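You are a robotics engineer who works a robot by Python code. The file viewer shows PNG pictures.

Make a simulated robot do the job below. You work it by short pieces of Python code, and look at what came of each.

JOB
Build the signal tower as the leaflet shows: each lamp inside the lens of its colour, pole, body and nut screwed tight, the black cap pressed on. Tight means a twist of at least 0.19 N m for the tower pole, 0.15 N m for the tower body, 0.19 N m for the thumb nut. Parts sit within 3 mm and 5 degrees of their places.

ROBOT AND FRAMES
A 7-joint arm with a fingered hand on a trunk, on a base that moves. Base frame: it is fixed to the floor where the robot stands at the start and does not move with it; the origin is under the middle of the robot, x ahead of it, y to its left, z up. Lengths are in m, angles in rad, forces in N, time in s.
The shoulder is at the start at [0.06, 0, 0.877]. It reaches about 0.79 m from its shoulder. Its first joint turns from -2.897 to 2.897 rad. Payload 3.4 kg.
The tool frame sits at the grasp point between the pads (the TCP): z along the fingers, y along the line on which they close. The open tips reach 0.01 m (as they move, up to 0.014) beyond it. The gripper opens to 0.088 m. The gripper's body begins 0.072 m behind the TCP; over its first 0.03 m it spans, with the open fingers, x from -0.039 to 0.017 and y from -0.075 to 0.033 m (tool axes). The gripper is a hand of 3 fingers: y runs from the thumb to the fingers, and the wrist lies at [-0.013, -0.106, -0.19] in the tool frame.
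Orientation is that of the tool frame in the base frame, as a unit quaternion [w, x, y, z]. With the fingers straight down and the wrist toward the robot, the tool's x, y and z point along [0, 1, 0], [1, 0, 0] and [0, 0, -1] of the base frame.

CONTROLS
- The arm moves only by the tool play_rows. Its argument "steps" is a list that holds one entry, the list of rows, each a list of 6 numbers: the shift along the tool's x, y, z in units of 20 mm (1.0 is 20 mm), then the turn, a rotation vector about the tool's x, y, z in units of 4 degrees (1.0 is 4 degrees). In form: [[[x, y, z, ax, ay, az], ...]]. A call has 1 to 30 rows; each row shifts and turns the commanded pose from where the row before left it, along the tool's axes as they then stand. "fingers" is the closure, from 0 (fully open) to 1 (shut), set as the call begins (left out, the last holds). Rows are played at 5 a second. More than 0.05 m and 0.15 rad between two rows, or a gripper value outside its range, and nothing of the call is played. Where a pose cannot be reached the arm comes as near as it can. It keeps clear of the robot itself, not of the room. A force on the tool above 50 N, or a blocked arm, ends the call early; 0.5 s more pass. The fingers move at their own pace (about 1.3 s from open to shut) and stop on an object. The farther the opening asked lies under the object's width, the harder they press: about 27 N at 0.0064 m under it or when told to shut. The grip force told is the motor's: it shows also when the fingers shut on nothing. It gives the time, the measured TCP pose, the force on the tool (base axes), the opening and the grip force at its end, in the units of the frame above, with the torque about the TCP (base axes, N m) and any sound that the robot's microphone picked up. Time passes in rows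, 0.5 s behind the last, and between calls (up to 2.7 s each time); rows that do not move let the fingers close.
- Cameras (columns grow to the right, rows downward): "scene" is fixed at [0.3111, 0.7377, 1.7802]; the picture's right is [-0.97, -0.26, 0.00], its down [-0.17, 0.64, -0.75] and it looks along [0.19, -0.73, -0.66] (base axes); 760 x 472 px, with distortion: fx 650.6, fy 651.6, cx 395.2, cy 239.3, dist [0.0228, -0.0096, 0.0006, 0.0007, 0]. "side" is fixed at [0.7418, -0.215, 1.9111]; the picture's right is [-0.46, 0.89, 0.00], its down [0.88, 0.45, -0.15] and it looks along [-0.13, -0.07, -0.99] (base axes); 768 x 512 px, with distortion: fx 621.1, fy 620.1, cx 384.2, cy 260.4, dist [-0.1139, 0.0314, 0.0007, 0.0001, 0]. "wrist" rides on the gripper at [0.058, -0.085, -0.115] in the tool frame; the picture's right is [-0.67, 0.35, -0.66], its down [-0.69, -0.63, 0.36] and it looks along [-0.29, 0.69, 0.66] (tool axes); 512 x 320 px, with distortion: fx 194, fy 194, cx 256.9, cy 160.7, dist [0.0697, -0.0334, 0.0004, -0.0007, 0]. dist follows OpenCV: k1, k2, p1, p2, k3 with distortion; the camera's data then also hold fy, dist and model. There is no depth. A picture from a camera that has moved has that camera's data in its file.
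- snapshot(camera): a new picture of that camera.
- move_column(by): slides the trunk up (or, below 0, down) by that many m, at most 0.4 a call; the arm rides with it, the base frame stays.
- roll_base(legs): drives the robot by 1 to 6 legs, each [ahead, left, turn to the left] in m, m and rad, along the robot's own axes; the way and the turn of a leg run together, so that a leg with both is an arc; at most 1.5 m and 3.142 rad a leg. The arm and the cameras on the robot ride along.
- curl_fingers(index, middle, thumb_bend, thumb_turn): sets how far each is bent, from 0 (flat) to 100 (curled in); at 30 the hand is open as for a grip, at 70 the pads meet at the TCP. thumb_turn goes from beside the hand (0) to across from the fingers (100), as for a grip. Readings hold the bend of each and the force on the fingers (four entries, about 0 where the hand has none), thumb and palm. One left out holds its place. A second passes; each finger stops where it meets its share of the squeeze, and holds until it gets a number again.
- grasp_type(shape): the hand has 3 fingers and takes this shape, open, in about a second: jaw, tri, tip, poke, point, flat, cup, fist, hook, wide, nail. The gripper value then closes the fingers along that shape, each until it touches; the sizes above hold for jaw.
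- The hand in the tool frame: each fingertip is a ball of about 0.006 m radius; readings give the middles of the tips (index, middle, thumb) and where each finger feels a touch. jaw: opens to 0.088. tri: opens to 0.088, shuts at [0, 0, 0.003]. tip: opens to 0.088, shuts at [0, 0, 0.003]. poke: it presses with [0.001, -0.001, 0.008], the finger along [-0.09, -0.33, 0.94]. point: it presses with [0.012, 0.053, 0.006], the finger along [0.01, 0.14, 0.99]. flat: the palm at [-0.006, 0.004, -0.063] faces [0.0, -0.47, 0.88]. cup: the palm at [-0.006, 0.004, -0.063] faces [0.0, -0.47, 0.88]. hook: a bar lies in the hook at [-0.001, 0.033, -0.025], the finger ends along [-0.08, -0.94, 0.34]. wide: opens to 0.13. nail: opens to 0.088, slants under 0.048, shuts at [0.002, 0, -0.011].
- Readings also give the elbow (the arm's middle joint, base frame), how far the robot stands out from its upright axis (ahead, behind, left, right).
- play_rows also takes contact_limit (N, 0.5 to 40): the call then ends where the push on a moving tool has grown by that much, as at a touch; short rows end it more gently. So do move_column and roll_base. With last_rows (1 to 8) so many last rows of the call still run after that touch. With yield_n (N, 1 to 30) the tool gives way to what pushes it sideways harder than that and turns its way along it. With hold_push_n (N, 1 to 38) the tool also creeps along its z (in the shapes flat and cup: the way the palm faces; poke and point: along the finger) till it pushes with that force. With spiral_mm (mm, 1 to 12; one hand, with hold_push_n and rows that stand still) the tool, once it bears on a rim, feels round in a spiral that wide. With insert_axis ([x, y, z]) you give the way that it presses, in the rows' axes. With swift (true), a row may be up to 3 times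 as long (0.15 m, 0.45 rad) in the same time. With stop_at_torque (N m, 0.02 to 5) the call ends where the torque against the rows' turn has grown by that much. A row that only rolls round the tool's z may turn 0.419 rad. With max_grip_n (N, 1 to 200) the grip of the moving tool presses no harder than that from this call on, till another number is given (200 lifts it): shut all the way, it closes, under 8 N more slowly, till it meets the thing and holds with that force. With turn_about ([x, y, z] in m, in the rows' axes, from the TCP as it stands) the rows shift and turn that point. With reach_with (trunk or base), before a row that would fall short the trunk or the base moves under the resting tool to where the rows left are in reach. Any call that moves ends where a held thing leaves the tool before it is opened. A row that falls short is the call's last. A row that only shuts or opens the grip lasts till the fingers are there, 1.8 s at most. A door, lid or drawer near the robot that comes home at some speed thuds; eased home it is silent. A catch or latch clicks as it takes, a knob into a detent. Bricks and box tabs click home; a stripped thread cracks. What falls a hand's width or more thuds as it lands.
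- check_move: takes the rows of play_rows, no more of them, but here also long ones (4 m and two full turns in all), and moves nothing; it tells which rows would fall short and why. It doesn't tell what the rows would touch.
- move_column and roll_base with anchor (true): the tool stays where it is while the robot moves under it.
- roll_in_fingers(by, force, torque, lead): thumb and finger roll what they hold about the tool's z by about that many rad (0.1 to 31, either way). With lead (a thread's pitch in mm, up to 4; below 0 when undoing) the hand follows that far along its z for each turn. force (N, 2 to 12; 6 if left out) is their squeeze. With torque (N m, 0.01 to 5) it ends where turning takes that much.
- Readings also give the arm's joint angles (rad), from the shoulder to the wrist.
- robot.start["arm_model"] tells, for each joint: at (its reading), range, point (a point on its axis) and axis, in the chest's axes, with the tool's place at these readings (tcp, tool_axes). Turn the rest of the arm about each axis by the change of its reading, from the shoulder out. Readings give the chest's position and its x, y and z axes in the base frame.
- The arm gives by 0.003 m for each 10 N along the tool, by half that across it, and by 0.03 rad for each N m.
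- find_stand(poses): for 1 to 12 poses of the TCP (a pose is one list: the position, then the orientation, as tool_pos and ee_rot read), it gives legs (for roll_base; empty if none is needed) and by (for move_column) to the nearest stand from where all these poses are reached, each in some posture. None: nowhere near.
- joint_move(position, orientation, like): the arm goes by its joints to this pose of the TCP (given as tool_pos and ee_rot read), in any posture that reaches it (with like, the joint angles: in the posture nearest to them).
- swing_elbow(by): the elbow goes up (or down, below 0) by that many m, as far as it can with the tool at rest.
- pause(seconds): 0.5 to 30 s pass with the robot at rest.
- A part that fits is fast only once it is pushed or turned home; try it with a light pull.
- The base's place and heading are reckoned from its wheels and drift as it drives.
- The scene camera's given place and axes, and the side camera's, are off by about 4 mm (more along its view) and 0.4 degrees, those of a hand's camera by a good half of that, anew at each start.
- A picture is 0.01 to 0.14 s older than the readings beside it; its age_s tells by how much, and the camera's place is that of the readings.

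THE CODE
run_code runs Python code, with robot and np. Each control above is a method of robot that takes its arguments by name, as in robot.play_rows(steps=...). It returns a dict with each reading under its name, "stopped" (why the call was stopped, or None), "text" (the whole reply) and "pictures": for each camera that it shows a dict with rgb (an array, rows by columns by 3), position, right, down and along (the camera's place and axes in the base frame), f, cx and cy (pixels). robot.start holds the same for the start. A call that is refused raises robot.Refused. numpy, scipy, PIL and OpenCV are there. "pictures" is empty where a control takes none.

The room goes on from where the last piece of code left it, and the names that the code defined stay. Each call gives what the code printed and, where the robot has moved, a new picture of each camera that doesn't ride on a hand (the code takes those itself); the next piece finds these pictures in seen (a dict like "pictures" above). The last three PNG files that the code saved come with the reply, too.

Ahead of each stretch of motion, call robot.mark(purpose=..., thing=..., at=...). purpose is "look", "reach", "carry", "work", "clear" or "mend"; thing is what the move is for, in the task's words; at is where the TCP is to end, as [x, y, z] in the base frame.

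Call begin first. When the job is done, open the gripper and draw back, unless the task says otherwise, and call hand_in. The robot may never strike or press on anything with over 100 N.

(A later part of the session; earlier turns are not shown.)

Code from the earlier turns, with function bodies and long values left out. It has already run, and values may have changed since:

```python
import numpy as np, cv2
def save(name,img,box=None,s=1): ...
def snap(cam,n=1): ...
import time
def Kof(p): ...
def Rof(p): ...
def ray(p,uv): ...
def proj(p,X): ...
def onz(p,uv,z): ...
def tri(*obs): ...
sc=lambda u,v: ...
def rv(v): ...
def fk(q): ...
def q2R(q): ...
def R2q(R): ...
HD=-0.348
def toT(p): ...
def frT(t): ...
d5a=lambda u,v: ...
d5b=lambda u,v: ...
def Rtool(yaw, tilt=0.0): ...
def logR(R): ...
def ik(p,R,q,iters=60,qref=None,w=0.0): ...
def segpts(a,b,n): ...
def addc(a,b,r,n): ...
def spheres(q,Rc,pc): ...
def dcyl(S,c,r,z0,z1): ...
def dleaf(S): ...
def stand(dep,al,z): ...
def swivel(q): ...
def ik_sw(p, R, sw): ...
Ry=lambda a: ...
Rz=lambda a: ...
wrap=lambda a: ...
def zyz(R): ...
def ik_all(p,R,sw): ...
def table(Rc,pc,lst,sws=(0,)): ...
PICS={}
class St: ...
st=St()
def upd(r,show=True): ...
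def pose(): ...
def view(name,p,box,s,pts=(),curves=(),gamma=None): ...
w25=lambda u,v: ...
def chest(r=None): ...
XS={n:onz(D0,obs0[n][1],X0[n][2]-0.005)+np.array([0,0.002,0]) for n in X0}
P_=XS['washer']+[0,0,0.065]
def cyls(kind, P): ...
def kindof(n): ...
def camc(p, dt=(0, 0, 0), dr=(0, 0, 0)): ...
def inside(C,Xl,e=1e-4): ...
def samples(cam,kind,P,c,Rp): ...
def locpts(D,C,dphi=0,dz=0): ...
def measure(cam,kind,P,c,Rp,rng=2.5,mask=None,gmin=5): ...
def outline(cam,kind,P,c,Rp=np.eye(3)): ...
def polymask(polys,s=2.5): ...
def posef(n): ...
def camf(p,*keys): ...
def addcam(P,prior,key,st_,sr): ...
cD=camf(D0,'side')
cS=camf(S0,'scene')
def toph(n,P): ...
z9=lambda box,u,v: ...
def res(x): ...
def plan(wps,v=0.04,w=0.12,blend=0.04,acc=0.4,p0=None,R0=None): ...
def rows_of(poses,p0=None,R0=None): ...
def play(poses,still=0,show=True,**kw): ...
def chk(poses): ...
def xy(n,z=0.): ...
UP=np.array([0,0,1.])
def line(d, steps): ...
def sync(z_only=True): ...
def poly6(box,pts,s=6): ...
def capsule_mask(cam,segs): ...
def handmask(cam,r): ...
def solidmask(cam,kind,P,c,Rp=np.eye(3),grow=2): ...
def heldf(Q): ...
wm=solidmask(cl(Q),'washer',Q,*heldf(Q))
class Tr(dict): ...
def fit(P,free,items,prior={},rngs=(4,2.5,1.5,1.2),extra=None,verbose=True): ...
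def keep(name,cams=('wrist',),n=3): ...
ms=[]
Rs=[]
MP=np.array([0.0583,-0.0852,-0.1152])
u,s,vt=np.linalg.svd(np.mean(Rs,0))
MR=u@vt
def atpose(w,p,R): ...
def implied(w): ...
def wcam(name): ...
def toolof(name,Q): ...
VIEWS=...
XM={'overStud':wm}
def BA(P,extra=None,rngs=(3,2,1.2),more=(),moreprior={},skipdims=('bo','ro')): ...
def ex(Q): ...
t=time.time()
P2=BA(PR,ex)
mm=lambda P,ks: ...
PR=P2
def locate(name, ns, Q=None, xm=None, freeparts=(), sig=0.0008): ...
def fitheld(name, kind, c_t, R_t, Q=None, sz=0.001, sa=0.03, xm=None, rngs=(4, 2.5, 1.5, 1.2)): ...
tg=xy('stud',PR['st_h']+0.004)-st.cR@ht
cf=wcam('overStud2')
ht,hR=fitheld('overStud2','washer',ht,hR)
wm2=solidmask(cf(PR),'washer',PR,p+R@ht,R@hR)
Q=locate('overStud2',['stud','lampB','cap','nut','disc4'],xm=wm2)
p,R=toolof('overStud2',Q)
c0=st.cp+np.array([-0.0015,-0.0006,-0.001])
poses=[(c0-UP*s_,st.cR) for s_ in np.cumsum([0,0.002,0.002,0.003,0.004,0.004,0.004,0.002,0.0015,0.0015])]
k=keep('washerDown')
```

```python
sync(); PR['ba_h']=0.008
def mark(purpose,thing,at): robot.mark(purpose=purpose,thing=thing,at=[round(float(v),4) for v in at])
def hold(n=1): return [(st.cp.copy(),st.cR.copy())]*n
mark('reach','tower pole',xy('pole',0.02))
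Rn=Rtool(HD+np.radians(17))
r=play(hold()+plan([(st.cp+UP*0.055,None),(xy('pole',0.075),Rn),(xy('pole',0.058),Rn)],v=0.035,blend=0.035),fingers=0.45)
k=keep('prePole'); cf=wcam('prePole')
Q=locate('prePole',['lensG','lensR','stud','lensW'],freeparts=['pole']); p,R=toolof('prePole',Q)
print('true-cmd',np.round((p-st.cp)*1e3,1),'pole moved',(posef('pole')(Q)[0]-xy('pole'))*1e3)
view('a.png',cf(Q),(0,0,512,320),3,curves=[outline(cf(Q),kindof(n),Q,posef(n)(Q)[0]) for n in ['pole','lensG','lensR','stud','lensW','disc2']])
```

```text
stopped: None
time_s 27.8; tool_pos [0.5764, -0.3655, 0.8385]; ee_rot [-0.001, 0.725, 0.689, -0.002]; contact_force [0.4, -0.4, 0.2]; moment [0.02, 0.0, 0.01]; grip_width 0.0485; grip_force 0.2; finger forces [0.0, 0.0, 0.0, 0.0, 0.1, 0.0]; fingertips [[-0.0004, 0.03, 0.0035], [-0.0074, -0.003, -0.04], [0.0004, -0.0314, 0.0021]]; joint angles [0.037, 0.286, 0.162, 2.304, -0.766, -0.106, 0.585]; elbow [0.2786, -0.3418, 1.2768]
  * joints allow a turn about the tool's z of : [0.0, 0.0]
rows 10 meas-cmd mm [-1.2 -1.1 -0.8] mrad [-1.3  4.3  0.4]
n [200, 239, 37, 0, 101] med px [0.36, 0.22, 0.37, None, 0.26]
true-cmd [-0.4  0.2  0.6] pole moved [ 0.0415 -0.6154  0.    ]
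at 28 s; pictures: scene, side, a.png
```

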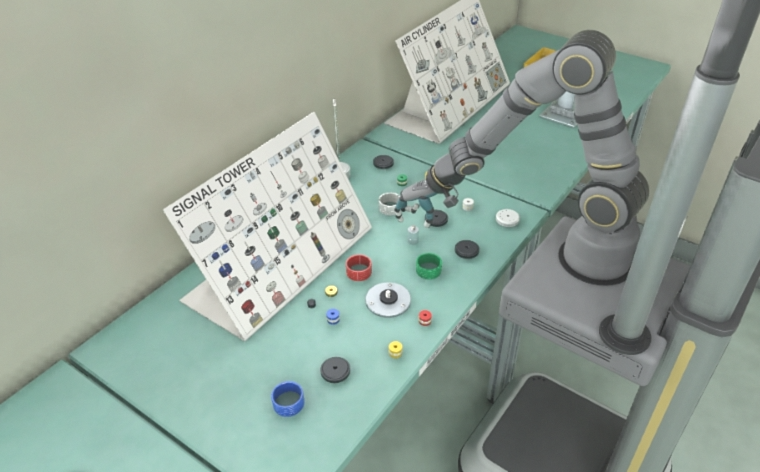

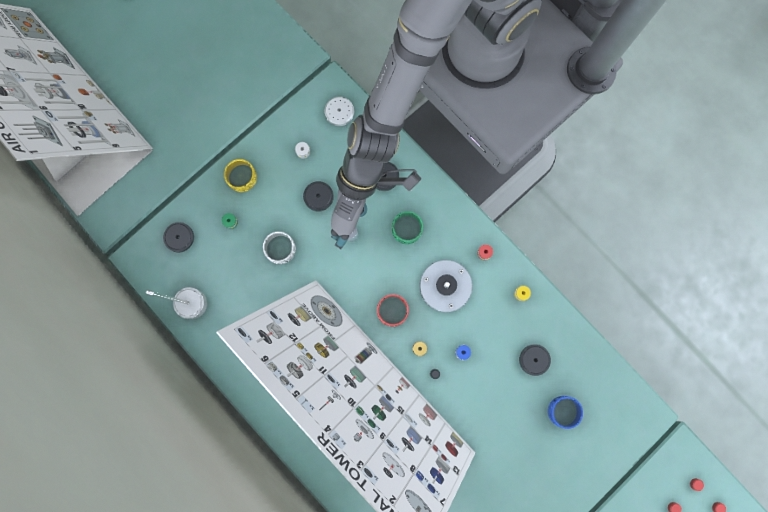

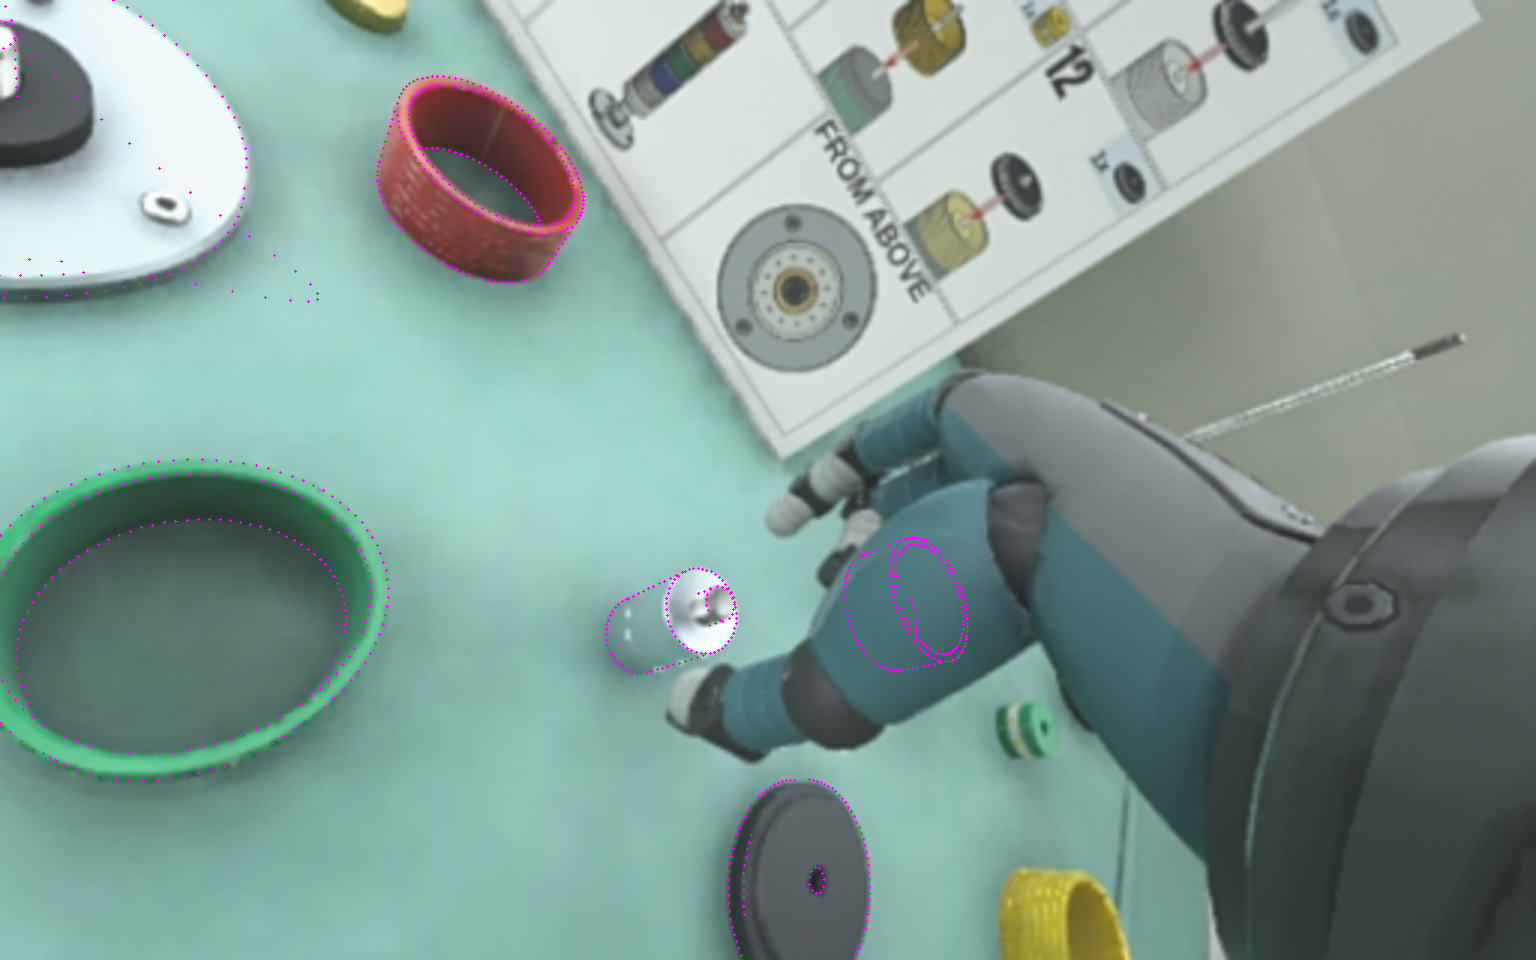

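```python
PR.update({k_:Q[k_] for k_ in Q if k_.startswith('prePole') or k_.startswith('pole_')})
VIEWS['prePole']=['lensG','lensR','pole','disc2','lampG']
tg=xy('pole',0.020)-st.cR@np.array([0,-0.001,0])-np.r_[(p-st.cp)[:2],0]
mark('reach','tower pole',tg)
r=play(plan([(np.r_[tg[:2],st.cp[2]-0.015],None),(tg,None)],v=0.014))
k=keep('lowPole'); cf=wcam('lowPole'); Q=locate('lowPole',['lensG','lensR'],freeparts=['pole']); p,R=toolof('lowPole',Q)
print('pole in tool',R.T@(posef('pole')(Q)[0]-p))
assert np.abs((R.T@(posef('pole')(Q)[0]-p))[:2]).max()<0.003 and len(fit.E[-1])>50
r=play([],still=1,fingers=1.0,max_grip_n=12)
k=keep('gripPole'); ht,hR=fitheld('gripPole','pole',R.T@(posef('pole')(Q)[0]-p),R.T); p,R=toolof('gripPole',PR); cf=wcam('gripPole')
view('a.png',cf(PR),(180,120,330,270),7,curves=[outline(cf(PR),'pole',PR,p+R@ht,R@hR)])
```

```text
stopped: None
time_s 29.3; tool_pos [0.5788, -0.3656, 0.8005]; ee_rot [-0.001, 0.725, 0.689, -0.002]; contact_force [-0.3, -0.1, 0.8]; moment [0.02, 0.0, 0.02]; grip_width 0.0485; grip_force 0.1; finger forces [0.0, 0.3, 0.0, 0.0, 0.0, 0.0]; fingertips [[-0.0004, 0.03, 0.0035], [-0.0074, -0.003, -0.04], [0.0004, -0.0314, 0.0021]]; joint angles [-0.169, 0.428, -0.052, 2.278, -0.576, -0.236, 0.428]; elbow [0.3202, -0.3306, 1.2579]
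  * joints allow a turn about the tool's z of : [3.665, -0.175]
rows 5 meas-cmd mm [-0.2 -0.4 -0.8] mrad [-1.3  4.3  0.4]
n [155, 185, 72] med px [0.38, 0.23, 0.41]
pole in tool [ 0.0002 -0.0015  0.0199]
stopped: None
time_s 31.1; tool_pos [0.5787, -0.3655, 0.8003]; ee_rot [-0.001, 0.725, 0.689, -0.002]; contact_force [0.0, 0.1, 0.4]; moment [-0.01, -0.03, 0.02]; grip_width 0.0208; grip_force 12.4; finger forces [10.7, 0.1, 0.0, 0.1, 10.9, 0.0]; fingertips [[-0.0007, 0.0135, 0.0036], [-0.0069, -0.0044, -0.0414], [0.0008, -0.018, 0.0019]]; joint angles [-0.171, 0.428, -0.054, 2.278, -0.574, -0.236, 0.426]; elbow [0.3202, -0.3306, 1.2579]
  * mean force : [0.17, -0.18, 0.25]
  * touch : [[0.0003, 0.0099, 0.0032], None, [0.0002, -0.0145, 0.0018]]
  * joints allow a turn about the tool's z of : [3.665, -0.175]
rows 1 meas-cmd mm [-0.3 -0.3 -1. ] mrad [-1.3  4.3  0.4]
n [17] med px [0.19]
held in tool mm [-0.6 -1.4 20. ] tilt mrad -5 -4 {'h_x': 1.15, 'h_y': 0.81, 'h_z': 0.99, 'h_a': 24.76, 'h_b': 23.42}
at 31 s; pictures: scene, side, a.png
```

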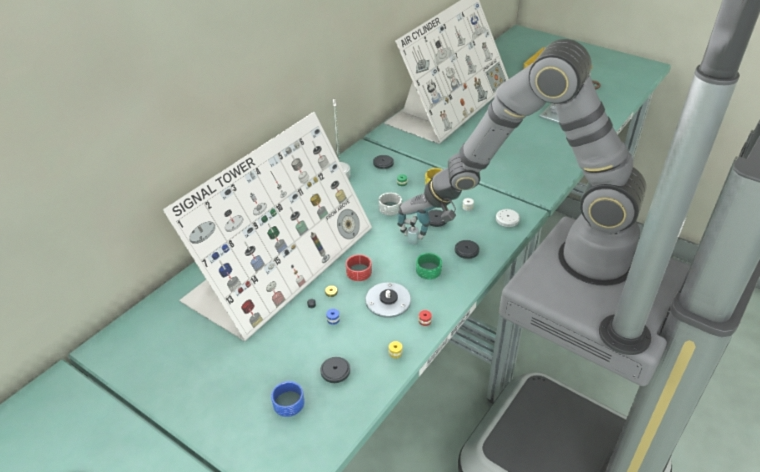

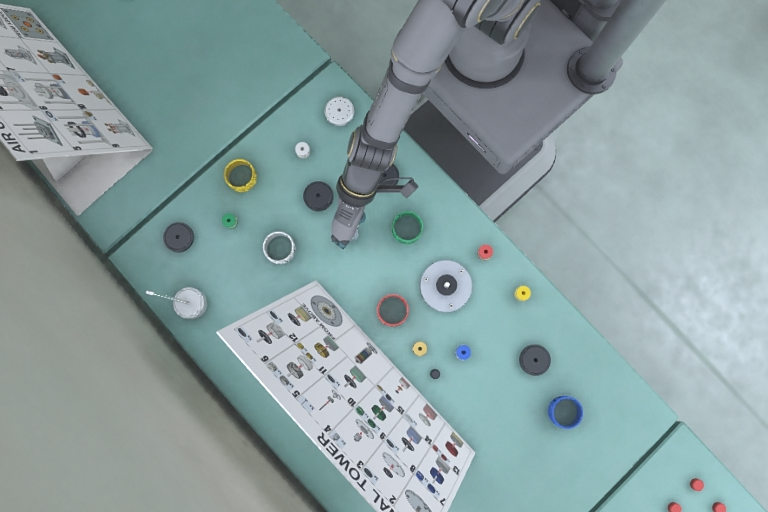

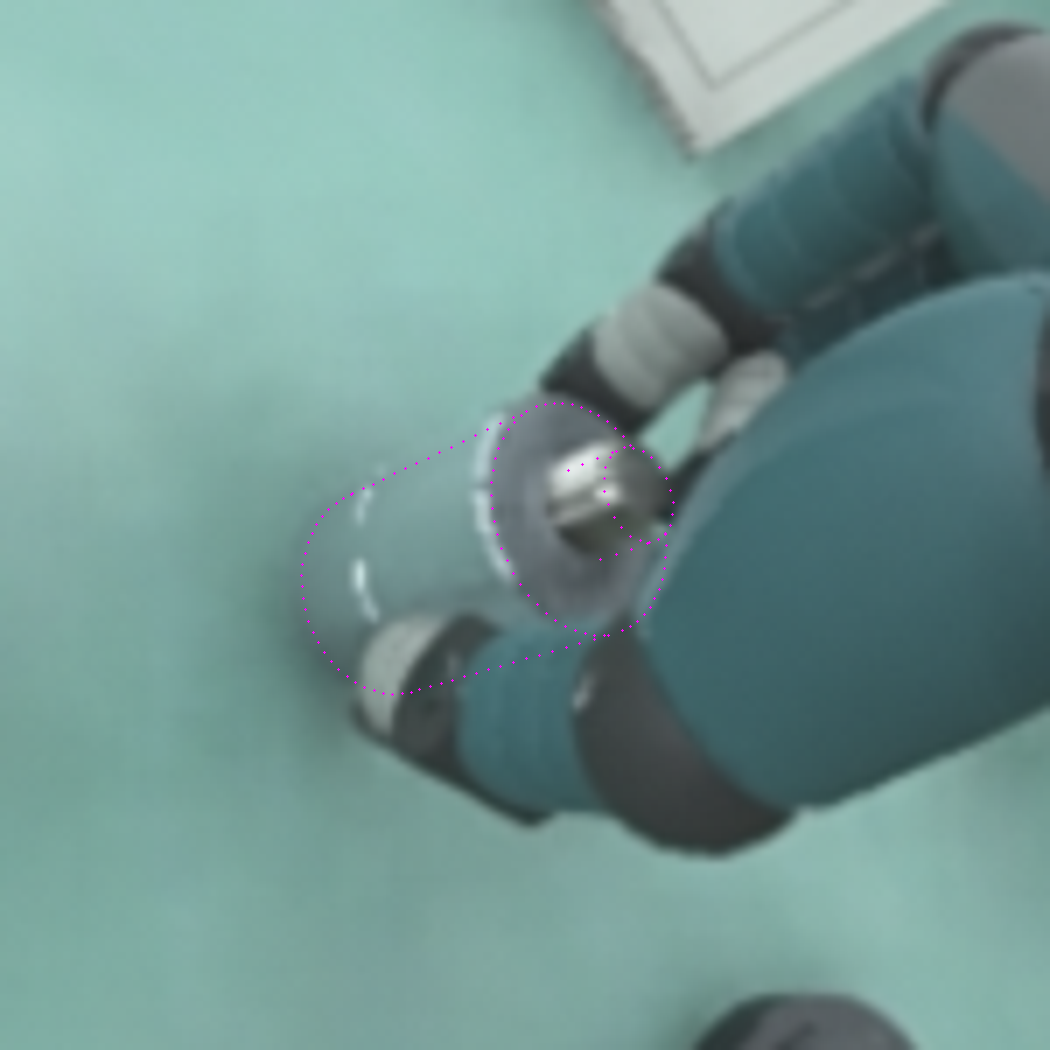

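```python
MB=polymask([[(790,330),(810,303),(930,335),(1100,445),(1170,395),(1280,360),(1280,800),(1005,800),(1000,700),(860,535),(725,600),(690,615),(655,570),(682,505),(700,470),(745,428),(800,402),(825,400),(790,360)]])
def handmask(cam,r,index=True,pR=None):
    ft=np.array(r['fingertips']); R=Rof(cam).T@MR; p=cam['position']-R@(MP+MR.T@np.array([PR['he_t%d'%i] for i in range(3)])); T=lambda x:p+R@np.array(x)
    i,t_=ft[0],ft[2]
    segs=[(T(t_),T(t_+[0,-0.007,-0.014]),0.0065,0.008),(T(t_+[0,-0.007,-0.014]),T([0.001,-0.036,-0.045]),0.008,0.009)]
    if index: segs+=[(T(i),T(i+[0,0.008,-0.018]),0.0065,0.008),(T(i+[0,0.008,-0.018]),T([0.005,0.03,-0.07]),0.008,0.009)]
    return MB|capsule_mask(cam,segs)
def fitheld(name,kind,c_t,R_t,Q=None,sz=0.001,sa=0.03,xm=None,rngs=(4,2.5,1.5,1.2),index=False,touch=True):
    Q=dict(Q or PR); cf=wcam(name); p,R=toolof(name,Q); r=PICS[name]['r']; m=handmask(cf(Q),r,index)
    if xm is not None: m=m|xm
    c0=p+R@c_t; ax=R@R_t[:,2]; Q.update(h_x=c0[0],h_y=c0[1],h_z=c0[2],h_a=-ax[1],h_b=ax[0])
    ex=None
    if touch and r.get('touch') and r['touch'][0] and r['touch'][2]:
        mid=(np.array(r['touch'][0])+np.array(r['touch'][2]))/2
        def ex(Q):
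            c,Rp=heldf(Q); d=p+R@mid-c; d-=Rp[:,2]*(d@Rp[:,2]); d=R.T@d; return [d[1]/0.0007,d[0]/0.0015]
    Q=fit(Q,['h_x','h_y','h_z','h_a','h_b'],[(cf,kind,heldf,m)],{'h_z':sz,'h_a':sa,'h_b':sa},rngs=rngs,extra=ex)
    c,Rp=heldf(Q); print('held in tool mm',np.round(R.T@(c-p)*1e3,1),'tilt mrad',round(Q['h_a']*1e3),round(Q['h_b']*1e3),fit.sd)
    return R.T@(c-p),R.T@Rp
ht=np.array([0.0002,-0.002,0.0195]); hR=st.cR.T
tg=xy('stud',PR['st_h']+0.009)-st.cR@ht-np.array([0.0015,0.0004,0])
mark('carry','tower pole',tg-UP*0.012)
r=play(plan([(np.r_[st.cp[:2],0.855],None),(np.r_[tg[:2],0.855],None),(tg,None)],v=0.035,blend=0.035),still=1)
k=keep('poleOver'); cf=wcam('poleOver'); p,R=toolof('poleOver',PR)
ht,hR=fitheld('poleOver','pole',ht,hR); wm2=solidmask(cf(PR),'pole',PR,p+R@ht,R@hR)
Q=locate('poleOver',['stud','lampB','cap','nut','disc4'],xm=wm2|solidmask(cf(PR),'washer',PR,xy('stud',0.008))); p,R=toolof('poleOver',Q)
print('true-cmd',np.round((p-st.cp)*1e3,1),'need',np.round((xy('stud')-(p+R@ht))*1e3,1))
view('a.png',cf(Q),(170,120,320,270),8,curves=[outline(cf(Q),'pole',Q,p+R@ht,R@hR),outline(cf(Q),'stud',Q,xy('stud'))])
```

```text
stopped: None
time_s 33.4; tool_pos [0.5837, -0.1693, 0.8361]; ee_rot [-0.001, 0.726, 0.688, -0.001]; contact_force [-0.2, 0.2, 0.8]; moment [-0.02, -0.02, 0.0]; grip_width 0.0182; grip_force 11.8; finger forces [10.4, 0.1, 0.1, 0.0, 10.9, 0.0]; fingertips [[-0.0007, 0.0135, 0.0036], [-0.007, -0.0017, -0.0494], [0.0007, -0.0174, 0.003]]; joint angles [-1.47, 0.476, -0.761, 2.206, -0.112, 0.012, 0.668]; elbow [0.2649, -0.1859, 1.2574]
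  * touch : [[0.0007, 0.01, 0.0034], None, [0.0012, -0.0142, 0.0021]]
  * joints allow a turn about the tool's z of : [3.142, -0.175]
rows 10 meas-cmd mm [ 1.  -0.8 -0.8] mrad [ 0.1  2.8 -2.4]
n [81] med px [0.31]
held in tool mm [-0.3 -2.9 19.8] tilt mrad -44 44 {'h_x': 0.45, 'h_y': 0.33, 'h_z': 0.55, 'h_a': 8.03, 'h_b': 10.25}
n [72, 85, 38, 63, 59] med px [0.3, 0.11, 0.15, 0.15, 0.11]
true-cmd [ 1.1  0.1 -0.8] need [  1.4   0.8 -35. ]
at 33 s; pictures: scene, side, a.png
```

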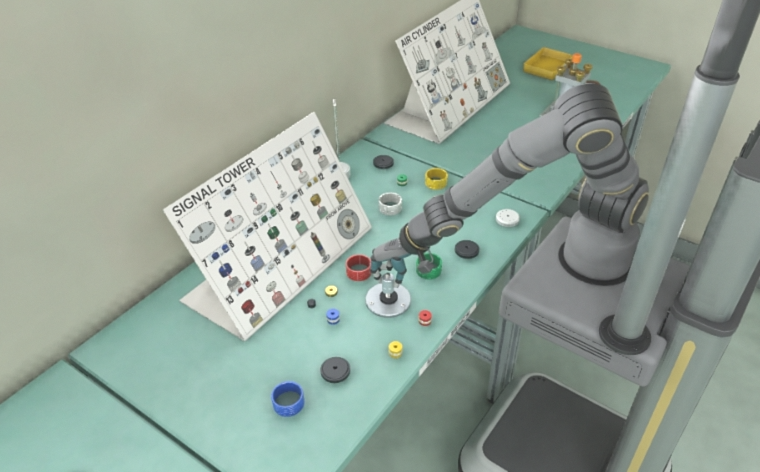

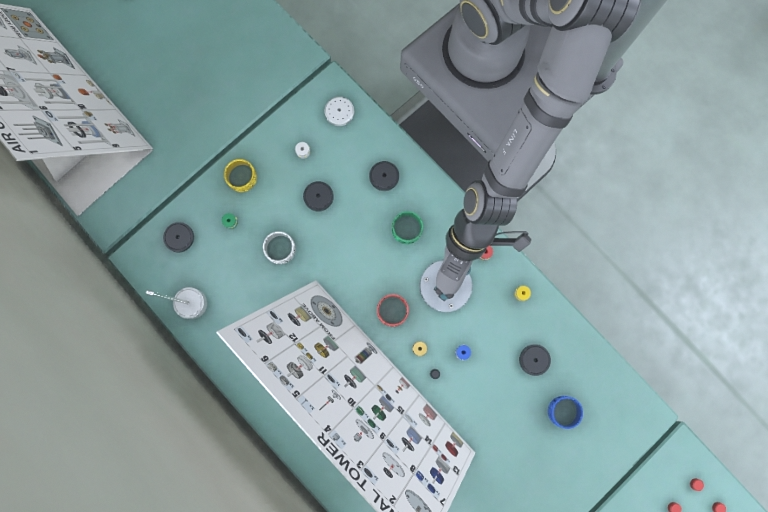

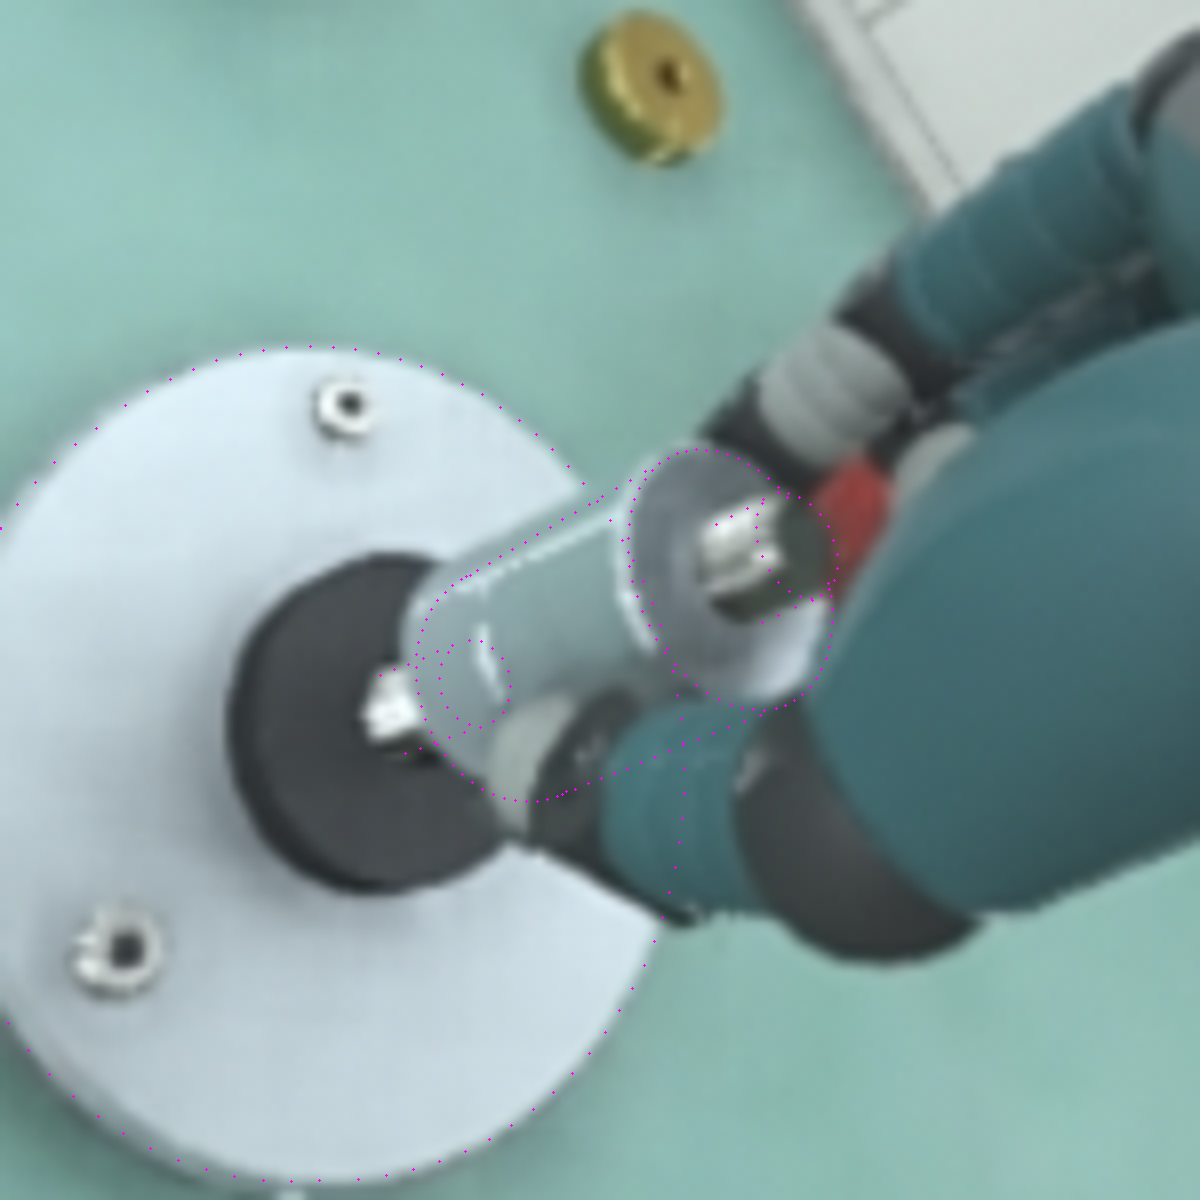

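```python
ht,hR=fitheld('poleOver','pole',np.array([0.0012,-0.002,0.020]),st.cR.T,rngs=(1.5,1.2,1.0)); wm2=solidmask(cf(PR),'pole',PR,p+R@ht,R@hR)
Q=locate('poleOver',['stud','lampB','cap','nut','disc4'],xm=wm2|solidmask(cf(PR),'washer',PR,xy('stud',0.008))); p,R=toolof('poleOver',Q)
print('true-cmd',np.round((p-st.cp)*1e3,1),'need',np.round((xy('stud')-(p+R@ht))*1e3,1))
view('a.png',cf(Q),(170,120,320,270),8,curves=[outline(cf(Q),'pole',Q,p+R@ht,R@hR),outline(cf(Q),'stud',Q,xy('stud')),outline(cf(Q),'washer',Q,xy('stud',0.008))])
```

```text
n [91] med px [0.16]
held in tool mm [ 2.3 -2.5 19.9] tilt mrad 14 30 {'h_x': 0.37, 'h_y': 0.25, 'h_z': 0.53, 'h_a': 6.63, 'h_b': 8.13}
n [71, 85, 38, 63, 59] med px [0.31, 0.11, 0.15, 0.16, 0.11]
true-cmd [ 1.1  0.1 -0.8] need [  0.9  -1.7 -34.9]
at 33 s; pictures: a.png
```

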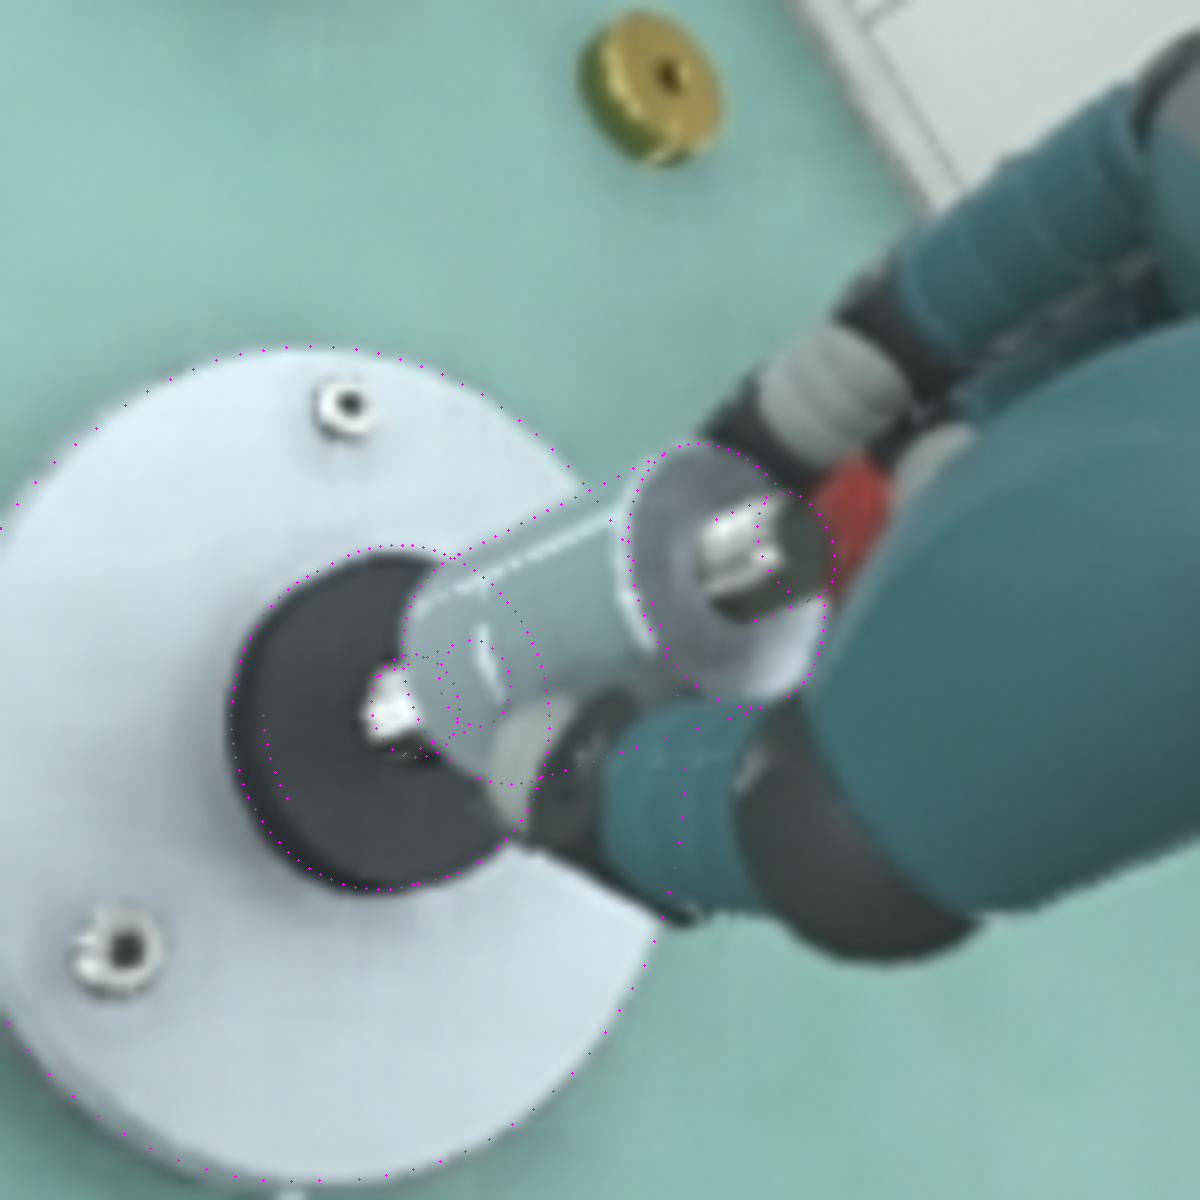

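```python
def upright(hR_,gain=1.0):
    ax=st.cR@hR_[:,2]; return rv(gain*np.cross(ax,UP))@st.cR
need=xy('stud')-(p+R@ht)
Rn=upright(hR,0.8); c0=st.cp+st.cR@ht+np.r_[need[:2]*0.9,0]-Rn@ht
mark('carry','tower pole',c0-UP*0.012)
poses=[((st.cp+c0)/2-UP*0.001,rv(0.5*logR(Rn@st.cR.T))@st.cR)]+[(c0-UP*s_,Rn) for s_ in np.cumsum([0.003,0.002,0.0015,0.0015,0.0015,0.0015,0.0015,0.0015,0.002,0.002,0.002,0.002])]
r=play(poses,contact_limit=3); sync()
k=keep('poleOn'); cf=wcam('poleOn'); p,R=toolof('poleOn',PR)
ht,hR=fitheld('poleOn','pole',ht,hR,rngs=(1.5,1.2,1.0)); wm2=solidmask(cf(PR),'pole',PR,p+R@ht,R@hR)
Q=locate('poleOn',['stud','lampB','cap','nut','disc4'],xm=wm2|solidmask(cf(PR),'washer',PR,xy('stud',0.008))); p,R=toolof('poleOn',Q)
print('true-cmd',np.round((p-st.cp)*1e3,1),'need',np.round((xy('stud')-(p+R@ht))*1e3,1))
view('a.png',cf(Q),(170,120,320,270),8,curves=[outline(cf(Q),'pole',Q,p+R@ht,R@hR),outline(cf(Q),'washer',Q,xy('stud',0.008))])
```

```text
stopped: stopped in row 11: the force on the tool changed by as much as was asked; the commanded pose now lies on the row's line, as far along as the tool got
time_s 36.0; tool_pos [0.584, -0.1697, 0.823]; ee_rot [0.012, 0.725, 0.689, 0.001]; contact_force [-1.1, 0.2, -1.5]; moment [0.01, 0.03, 0.0]; grip_width 0.0189; grip_force 11.7; finger forces [10.9, 0.1, 0.0, 0.0, 11.5, 0.0]; fingertips [[-0.0003, 0.0139, 0.0022], [-0.007, -0.0017, -0.0494], [-0.0012, -0.0188, 0.002]]; joint angles [-1.497, 0.539, -0.778, 2.217, -0.091, -0.049, 0.688]; elbow [0.2698, -0.1706, 1.2483]
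  * touch : [[0.0008, 0.0109, 0.0036], None, [-0.0002, -0.0145, 0.0023]]
  * joints allow a turn about the tool's z of : [3.142, -0.524]
  * stopped in row 11 : the force on the tool changed by as much as was asked; the commanded pose now lies on the row's line, as far along as the tool got
rows 13 meas-cmd mm [1.  0.1 8.1] mrad [-3.8  3.2  0.3]
n [91] med px [0.19]
held in tool mm [ 2.1 -2.4 20. ] tilt mrad 0 4 {'h_x': 0.39, 'h_y': 0.27, 'h_z': 0.58, 'h_a': 6.95, 'h_b': 8.49}
n [69, 90, 41, 66, 50] med px [0.37, 0.16, 0.15, 0.2, 0.08]
true-cmd [0.6 0.5 0.2] need [  0.5  -0.4 -21.8]
at 36 s; pictures: scene, side, a.png
```

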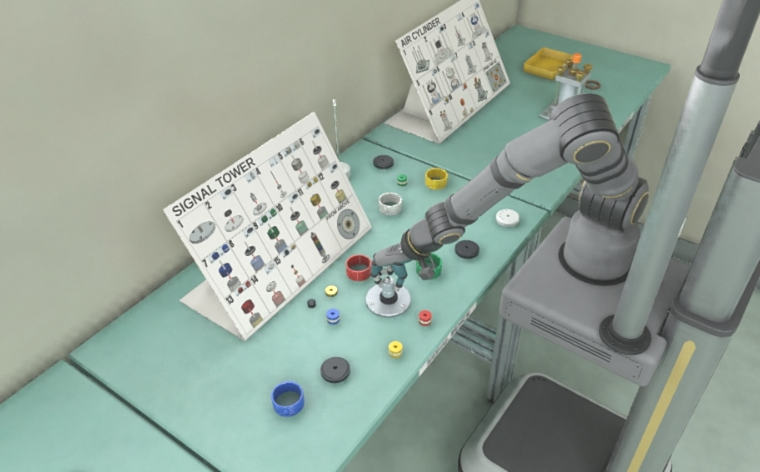

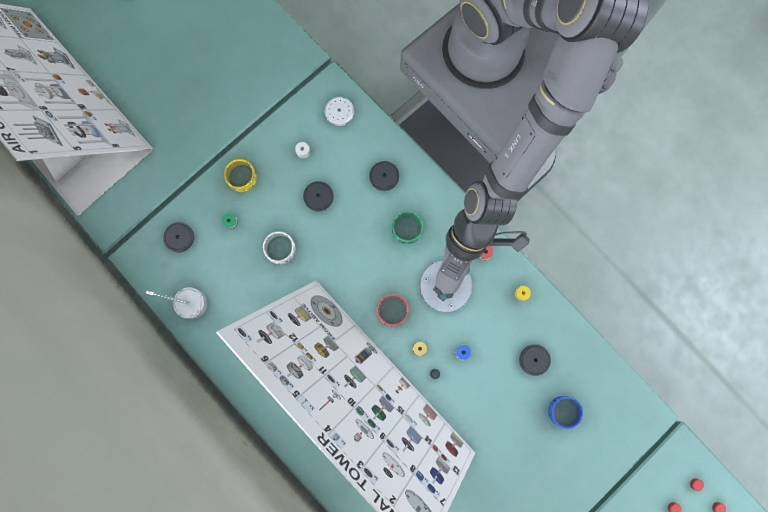

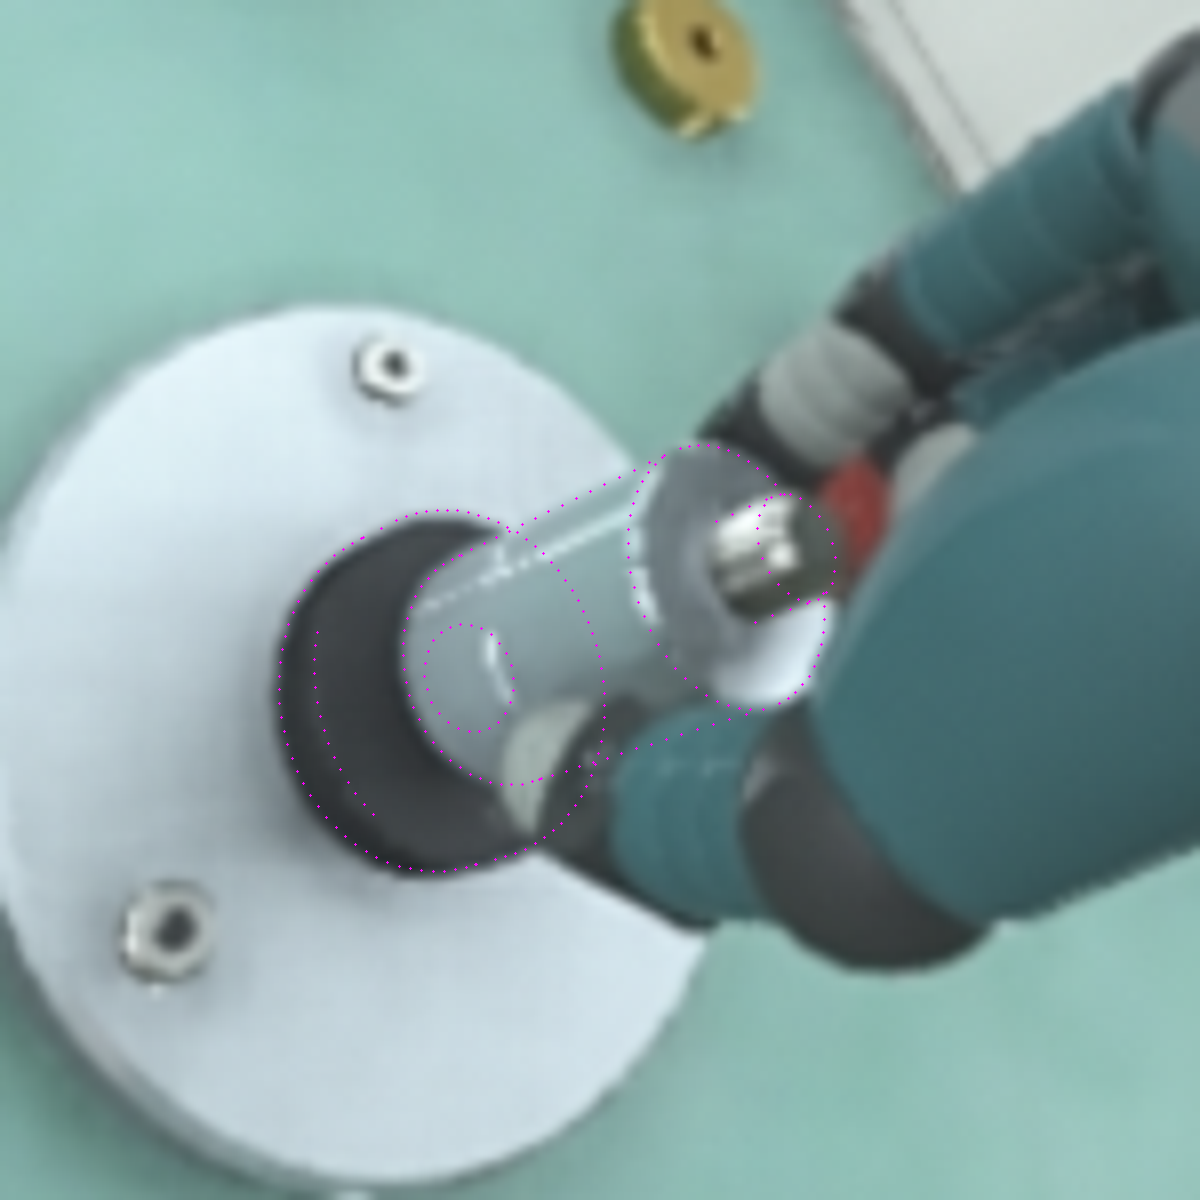

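```python
mark('work','tower pole',st.cp-UP*0.006)
r=upd(robot.roll_in_fingers(by=6.3,force=7,torque=0.26,lead=2.0)); print(r['text'])
sync()
def polecheck(name,hz):
    k=keep(name); cf=wcam(name)
    Q=locate(name,['stud','lampB','cap','nut','disc4'],xm=solidmask(cf(PR),'pole',PR,xy('stud',hz),grow=5)|solidmask(cf(PR),'washer',PR,xy('stud',0.008)))
    Q.update(h_x=PR['stud_x'],h_y=PR['stud_y'],h_z=PR['zt']+hz,h_a=0,h_b=0)
    Q=fit(Q,['h_x','h_y','h_z'],[(cf,'pole',heldf,handmask(cf(Q),k['r'],False))],{'h_x':0.0003,'h_y':0.0003,'h_z':0.003},rngs=(2.5,1.5,1.0))
    print('pole base rel. stud mm',np.round((heldf(Q)[0]-xy('stud'))*1e3,1))
    view('a.png',cf(Q),(170,120,320,270),8,curves=[outline(cf(Q),'pole',Q,*heldf(Q)),outline(cf(Q),'washer',Q,xy('stud',0.008))])
polecheck('poleTurn1',0.020)
```

```text
stopped: None
time_s 56.5; tool_pos [0.5838, -0.1699, 0.8221]; ee_rot [0.012, 0.725, 0.689, 0.001]; contact_force [-0.2, -0.3, 0.1]; moment [-0.02, 0.05, 0.05]; grip_width 0.0236; grip_force 0.1; finger forces [0.0, 0.1, 0.0, 0.0, 0.0, 0.0]; fingertips [[0.0083, 0.0168, 0.0037], [-0.0069, -0.0023, -0.0427], [-0.0073, -0.0191, 0.0026]]; joint angles [-1.499, 0.545, -0.778, 2.218, -0.087, -0.056, 0.688]; elbow [0.2673, -0.1694, 1.246]
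  * fingers rolled : 6.388
  * strokes : 10
time_s: 56.5
tool_pos: [0.5838, -0.1699, 0.8221]
ee_rot: [0.012, 0.725, 0.689, 0.001]
contact_force: [-0.2, -0.3, 0.1]
moment: [-0.02, 0.05, 0.05]
grip_width: 0.0236
grip_force: 0.1
shape: tip
bend: [59.0, 96.0, 61.0, 100.0]
finger forces: [0.0, 0.1, 0.0, 0.0, 0.0, 0.0]
fingertips: [[0.0083, 0.0168, 0.0037], [-0.0069, -0.0023, -0.0427], [-0.0073, -0.0191, 0.0026]]
joint angles: [-1.499, 0.545, -0.778, 2.218, -0.087, -0.056, 0.688]
elbow: [0.2673, -0.1694, 1.246]
trunk travel left (down, up): [-0.508, 0.082]
robot x, y, heading: [0.1254, -0.2855, -0.358]
stands out: [0.427, 0.278, 0.309, 0.277]
chest position: [0.1244, -0.2798, 1.0353]
chest axes: [[0.9366, -0.3504, 0.0005], [0.3504, 0.9366, -0.0011], [-0.0001, 0.0012, 1.0]]
fingers rolled: 6.388
strokes: 10
n [65, 91, 41, 66, 47] med px [0.34, 0.17, 0.13, 0.27, 0.15]
n [108] med px [0.17]
pole base rel. stud mm [-0.   0.1 19.3]
at 57 s; pictures: scene, side, a.png
```

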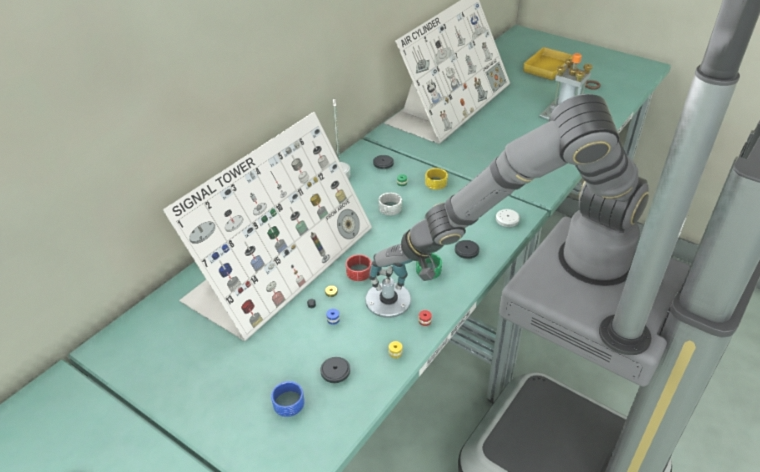

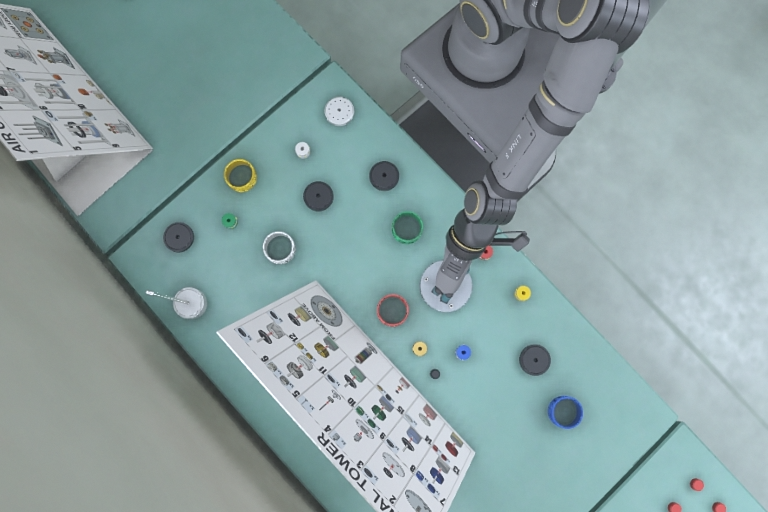

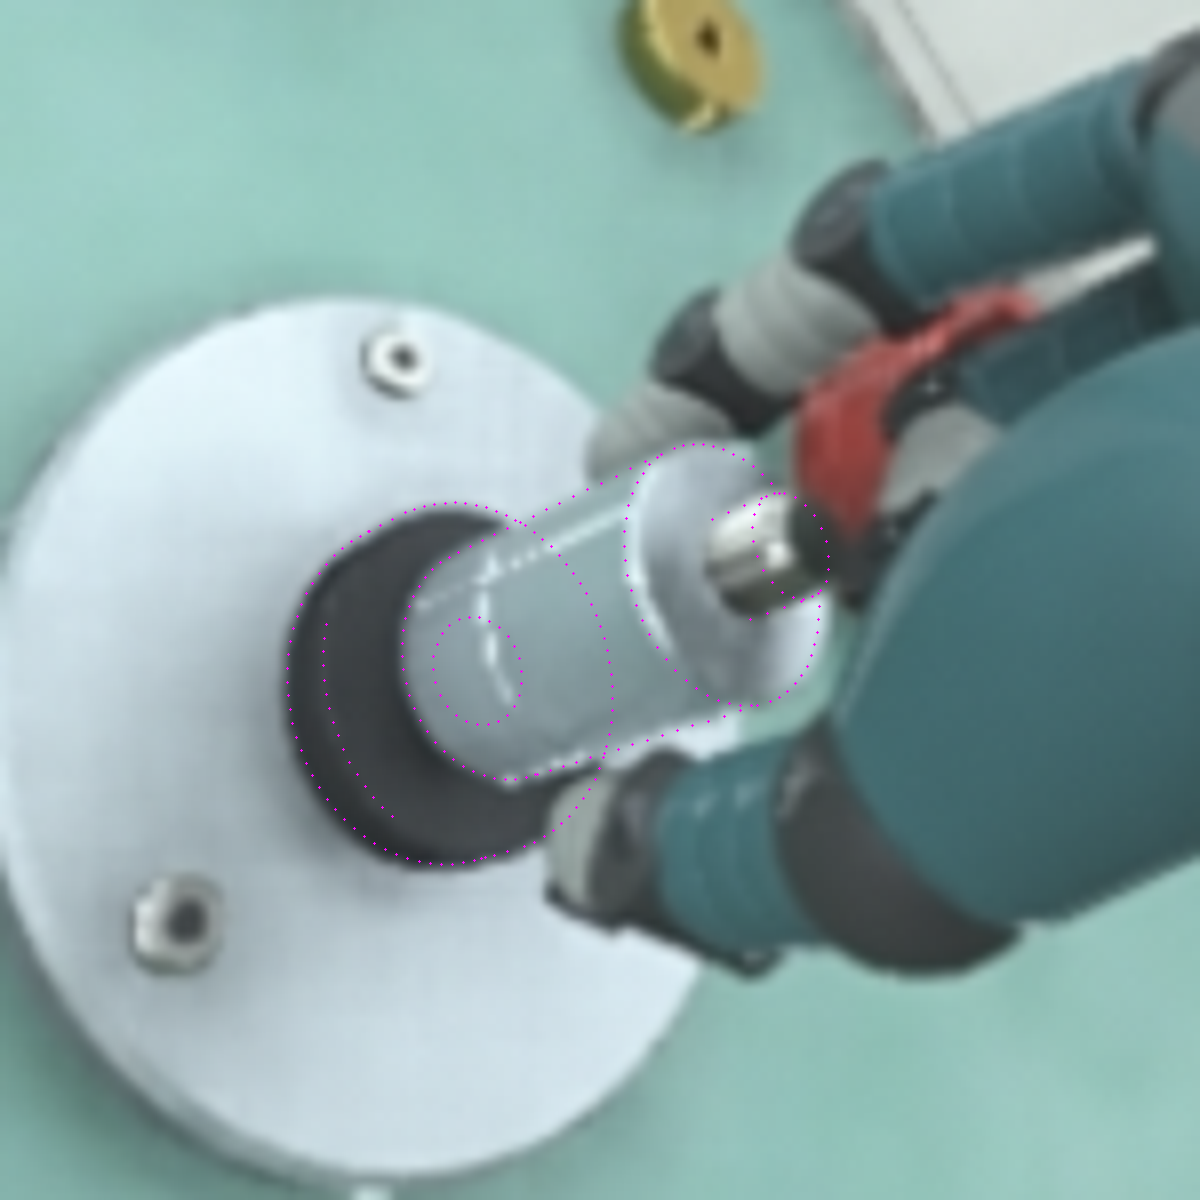

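```python
r=upd(robot.roll_in_fingers(by=19,force=7,torque=0.26,lead=2.0)); print(r['text'])
sync(False)
polecheck('poleTurn2',0.0155)
```

```text
stopped: None
time_s 134.2; tool_pos [0.5828, -0.1521, 0.8145]; ee_rot [0.003, 0.736, -0.677, 0.015]; contact_force [0.1, -0.6, -1.1]; moment [0.0, 0.03, 0.01]; grip_width 0.0321; grip_force 0.1; finger forces [0.1, 0.0, 0.1, 0.0, 0.1, 0.0]; fingertips [[0.0003, 0.0225, 0.0032], [-0.0068, -0.0025, -0.0395], [0.0, -0.0233, 0.0019]]; joint angles [-1.152, 1.307, -1.002, 1.016, 0.916, 1.881, 3.011]; elbow [0.3832, -0.1405, 1.0834]
  * mean force : [0.22, 0.79, 0.09]
  * fingers rolled : 18.448
  * strokes : 26
time_s: 134.2
tool_pos: [0.5828, -0.1521, 0.8145]
ee_rot: [0.003, 0.736, -0.677, 0.015]
contact_force: [0.1, -0.6, -1.1]
mean force: [0.22, 0.79, 0.09]
moment: [0.0, 0.03, 0.01]
grip_width: 0.0321
grip_force: 0.1
shape: tip
bend: [55.0, 93.0, 55.0, 100.0]
finger forces: [0.1, 0.0, 0.1, 0.0, 0.1, 0.0]
fingertips: [[0.0003, 0.0225, 0.0032], [-0.0068, -0.0025, -0.0395], [0.0, -0.0233, 0.0019]]
joint angles: [-1.152, 1.307, -1.002, 1.016, 0.916, 1.881, 3.011]
elbow: [0.3832, -0.1405, 1.0834]
trunk travel left (down, up): [-0.508, 0.082]
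robot x, y, heading: [0.1255, -0.2855, -0.358]
stands out: [0.527, 0.278, 0.391, 0.277]
chest position: [0.1252, -0.2798, 1.0346]
chest axes: [[0.9366, -0.3504, 0.0002], [0.3504, 0.9366, -0.0013], [0.0003, 0.0013, 1.0]]
fingers rolled: 18.448
strokes: 26
n [58, 0, 0, 0, 0] med px [0.31, None, None, None, None]
n [127] med px [0.19]
pole base rel. stud mm [ 0.2 -0.2 16. ]
at 134 s; pictures: scene, side, a.png
```

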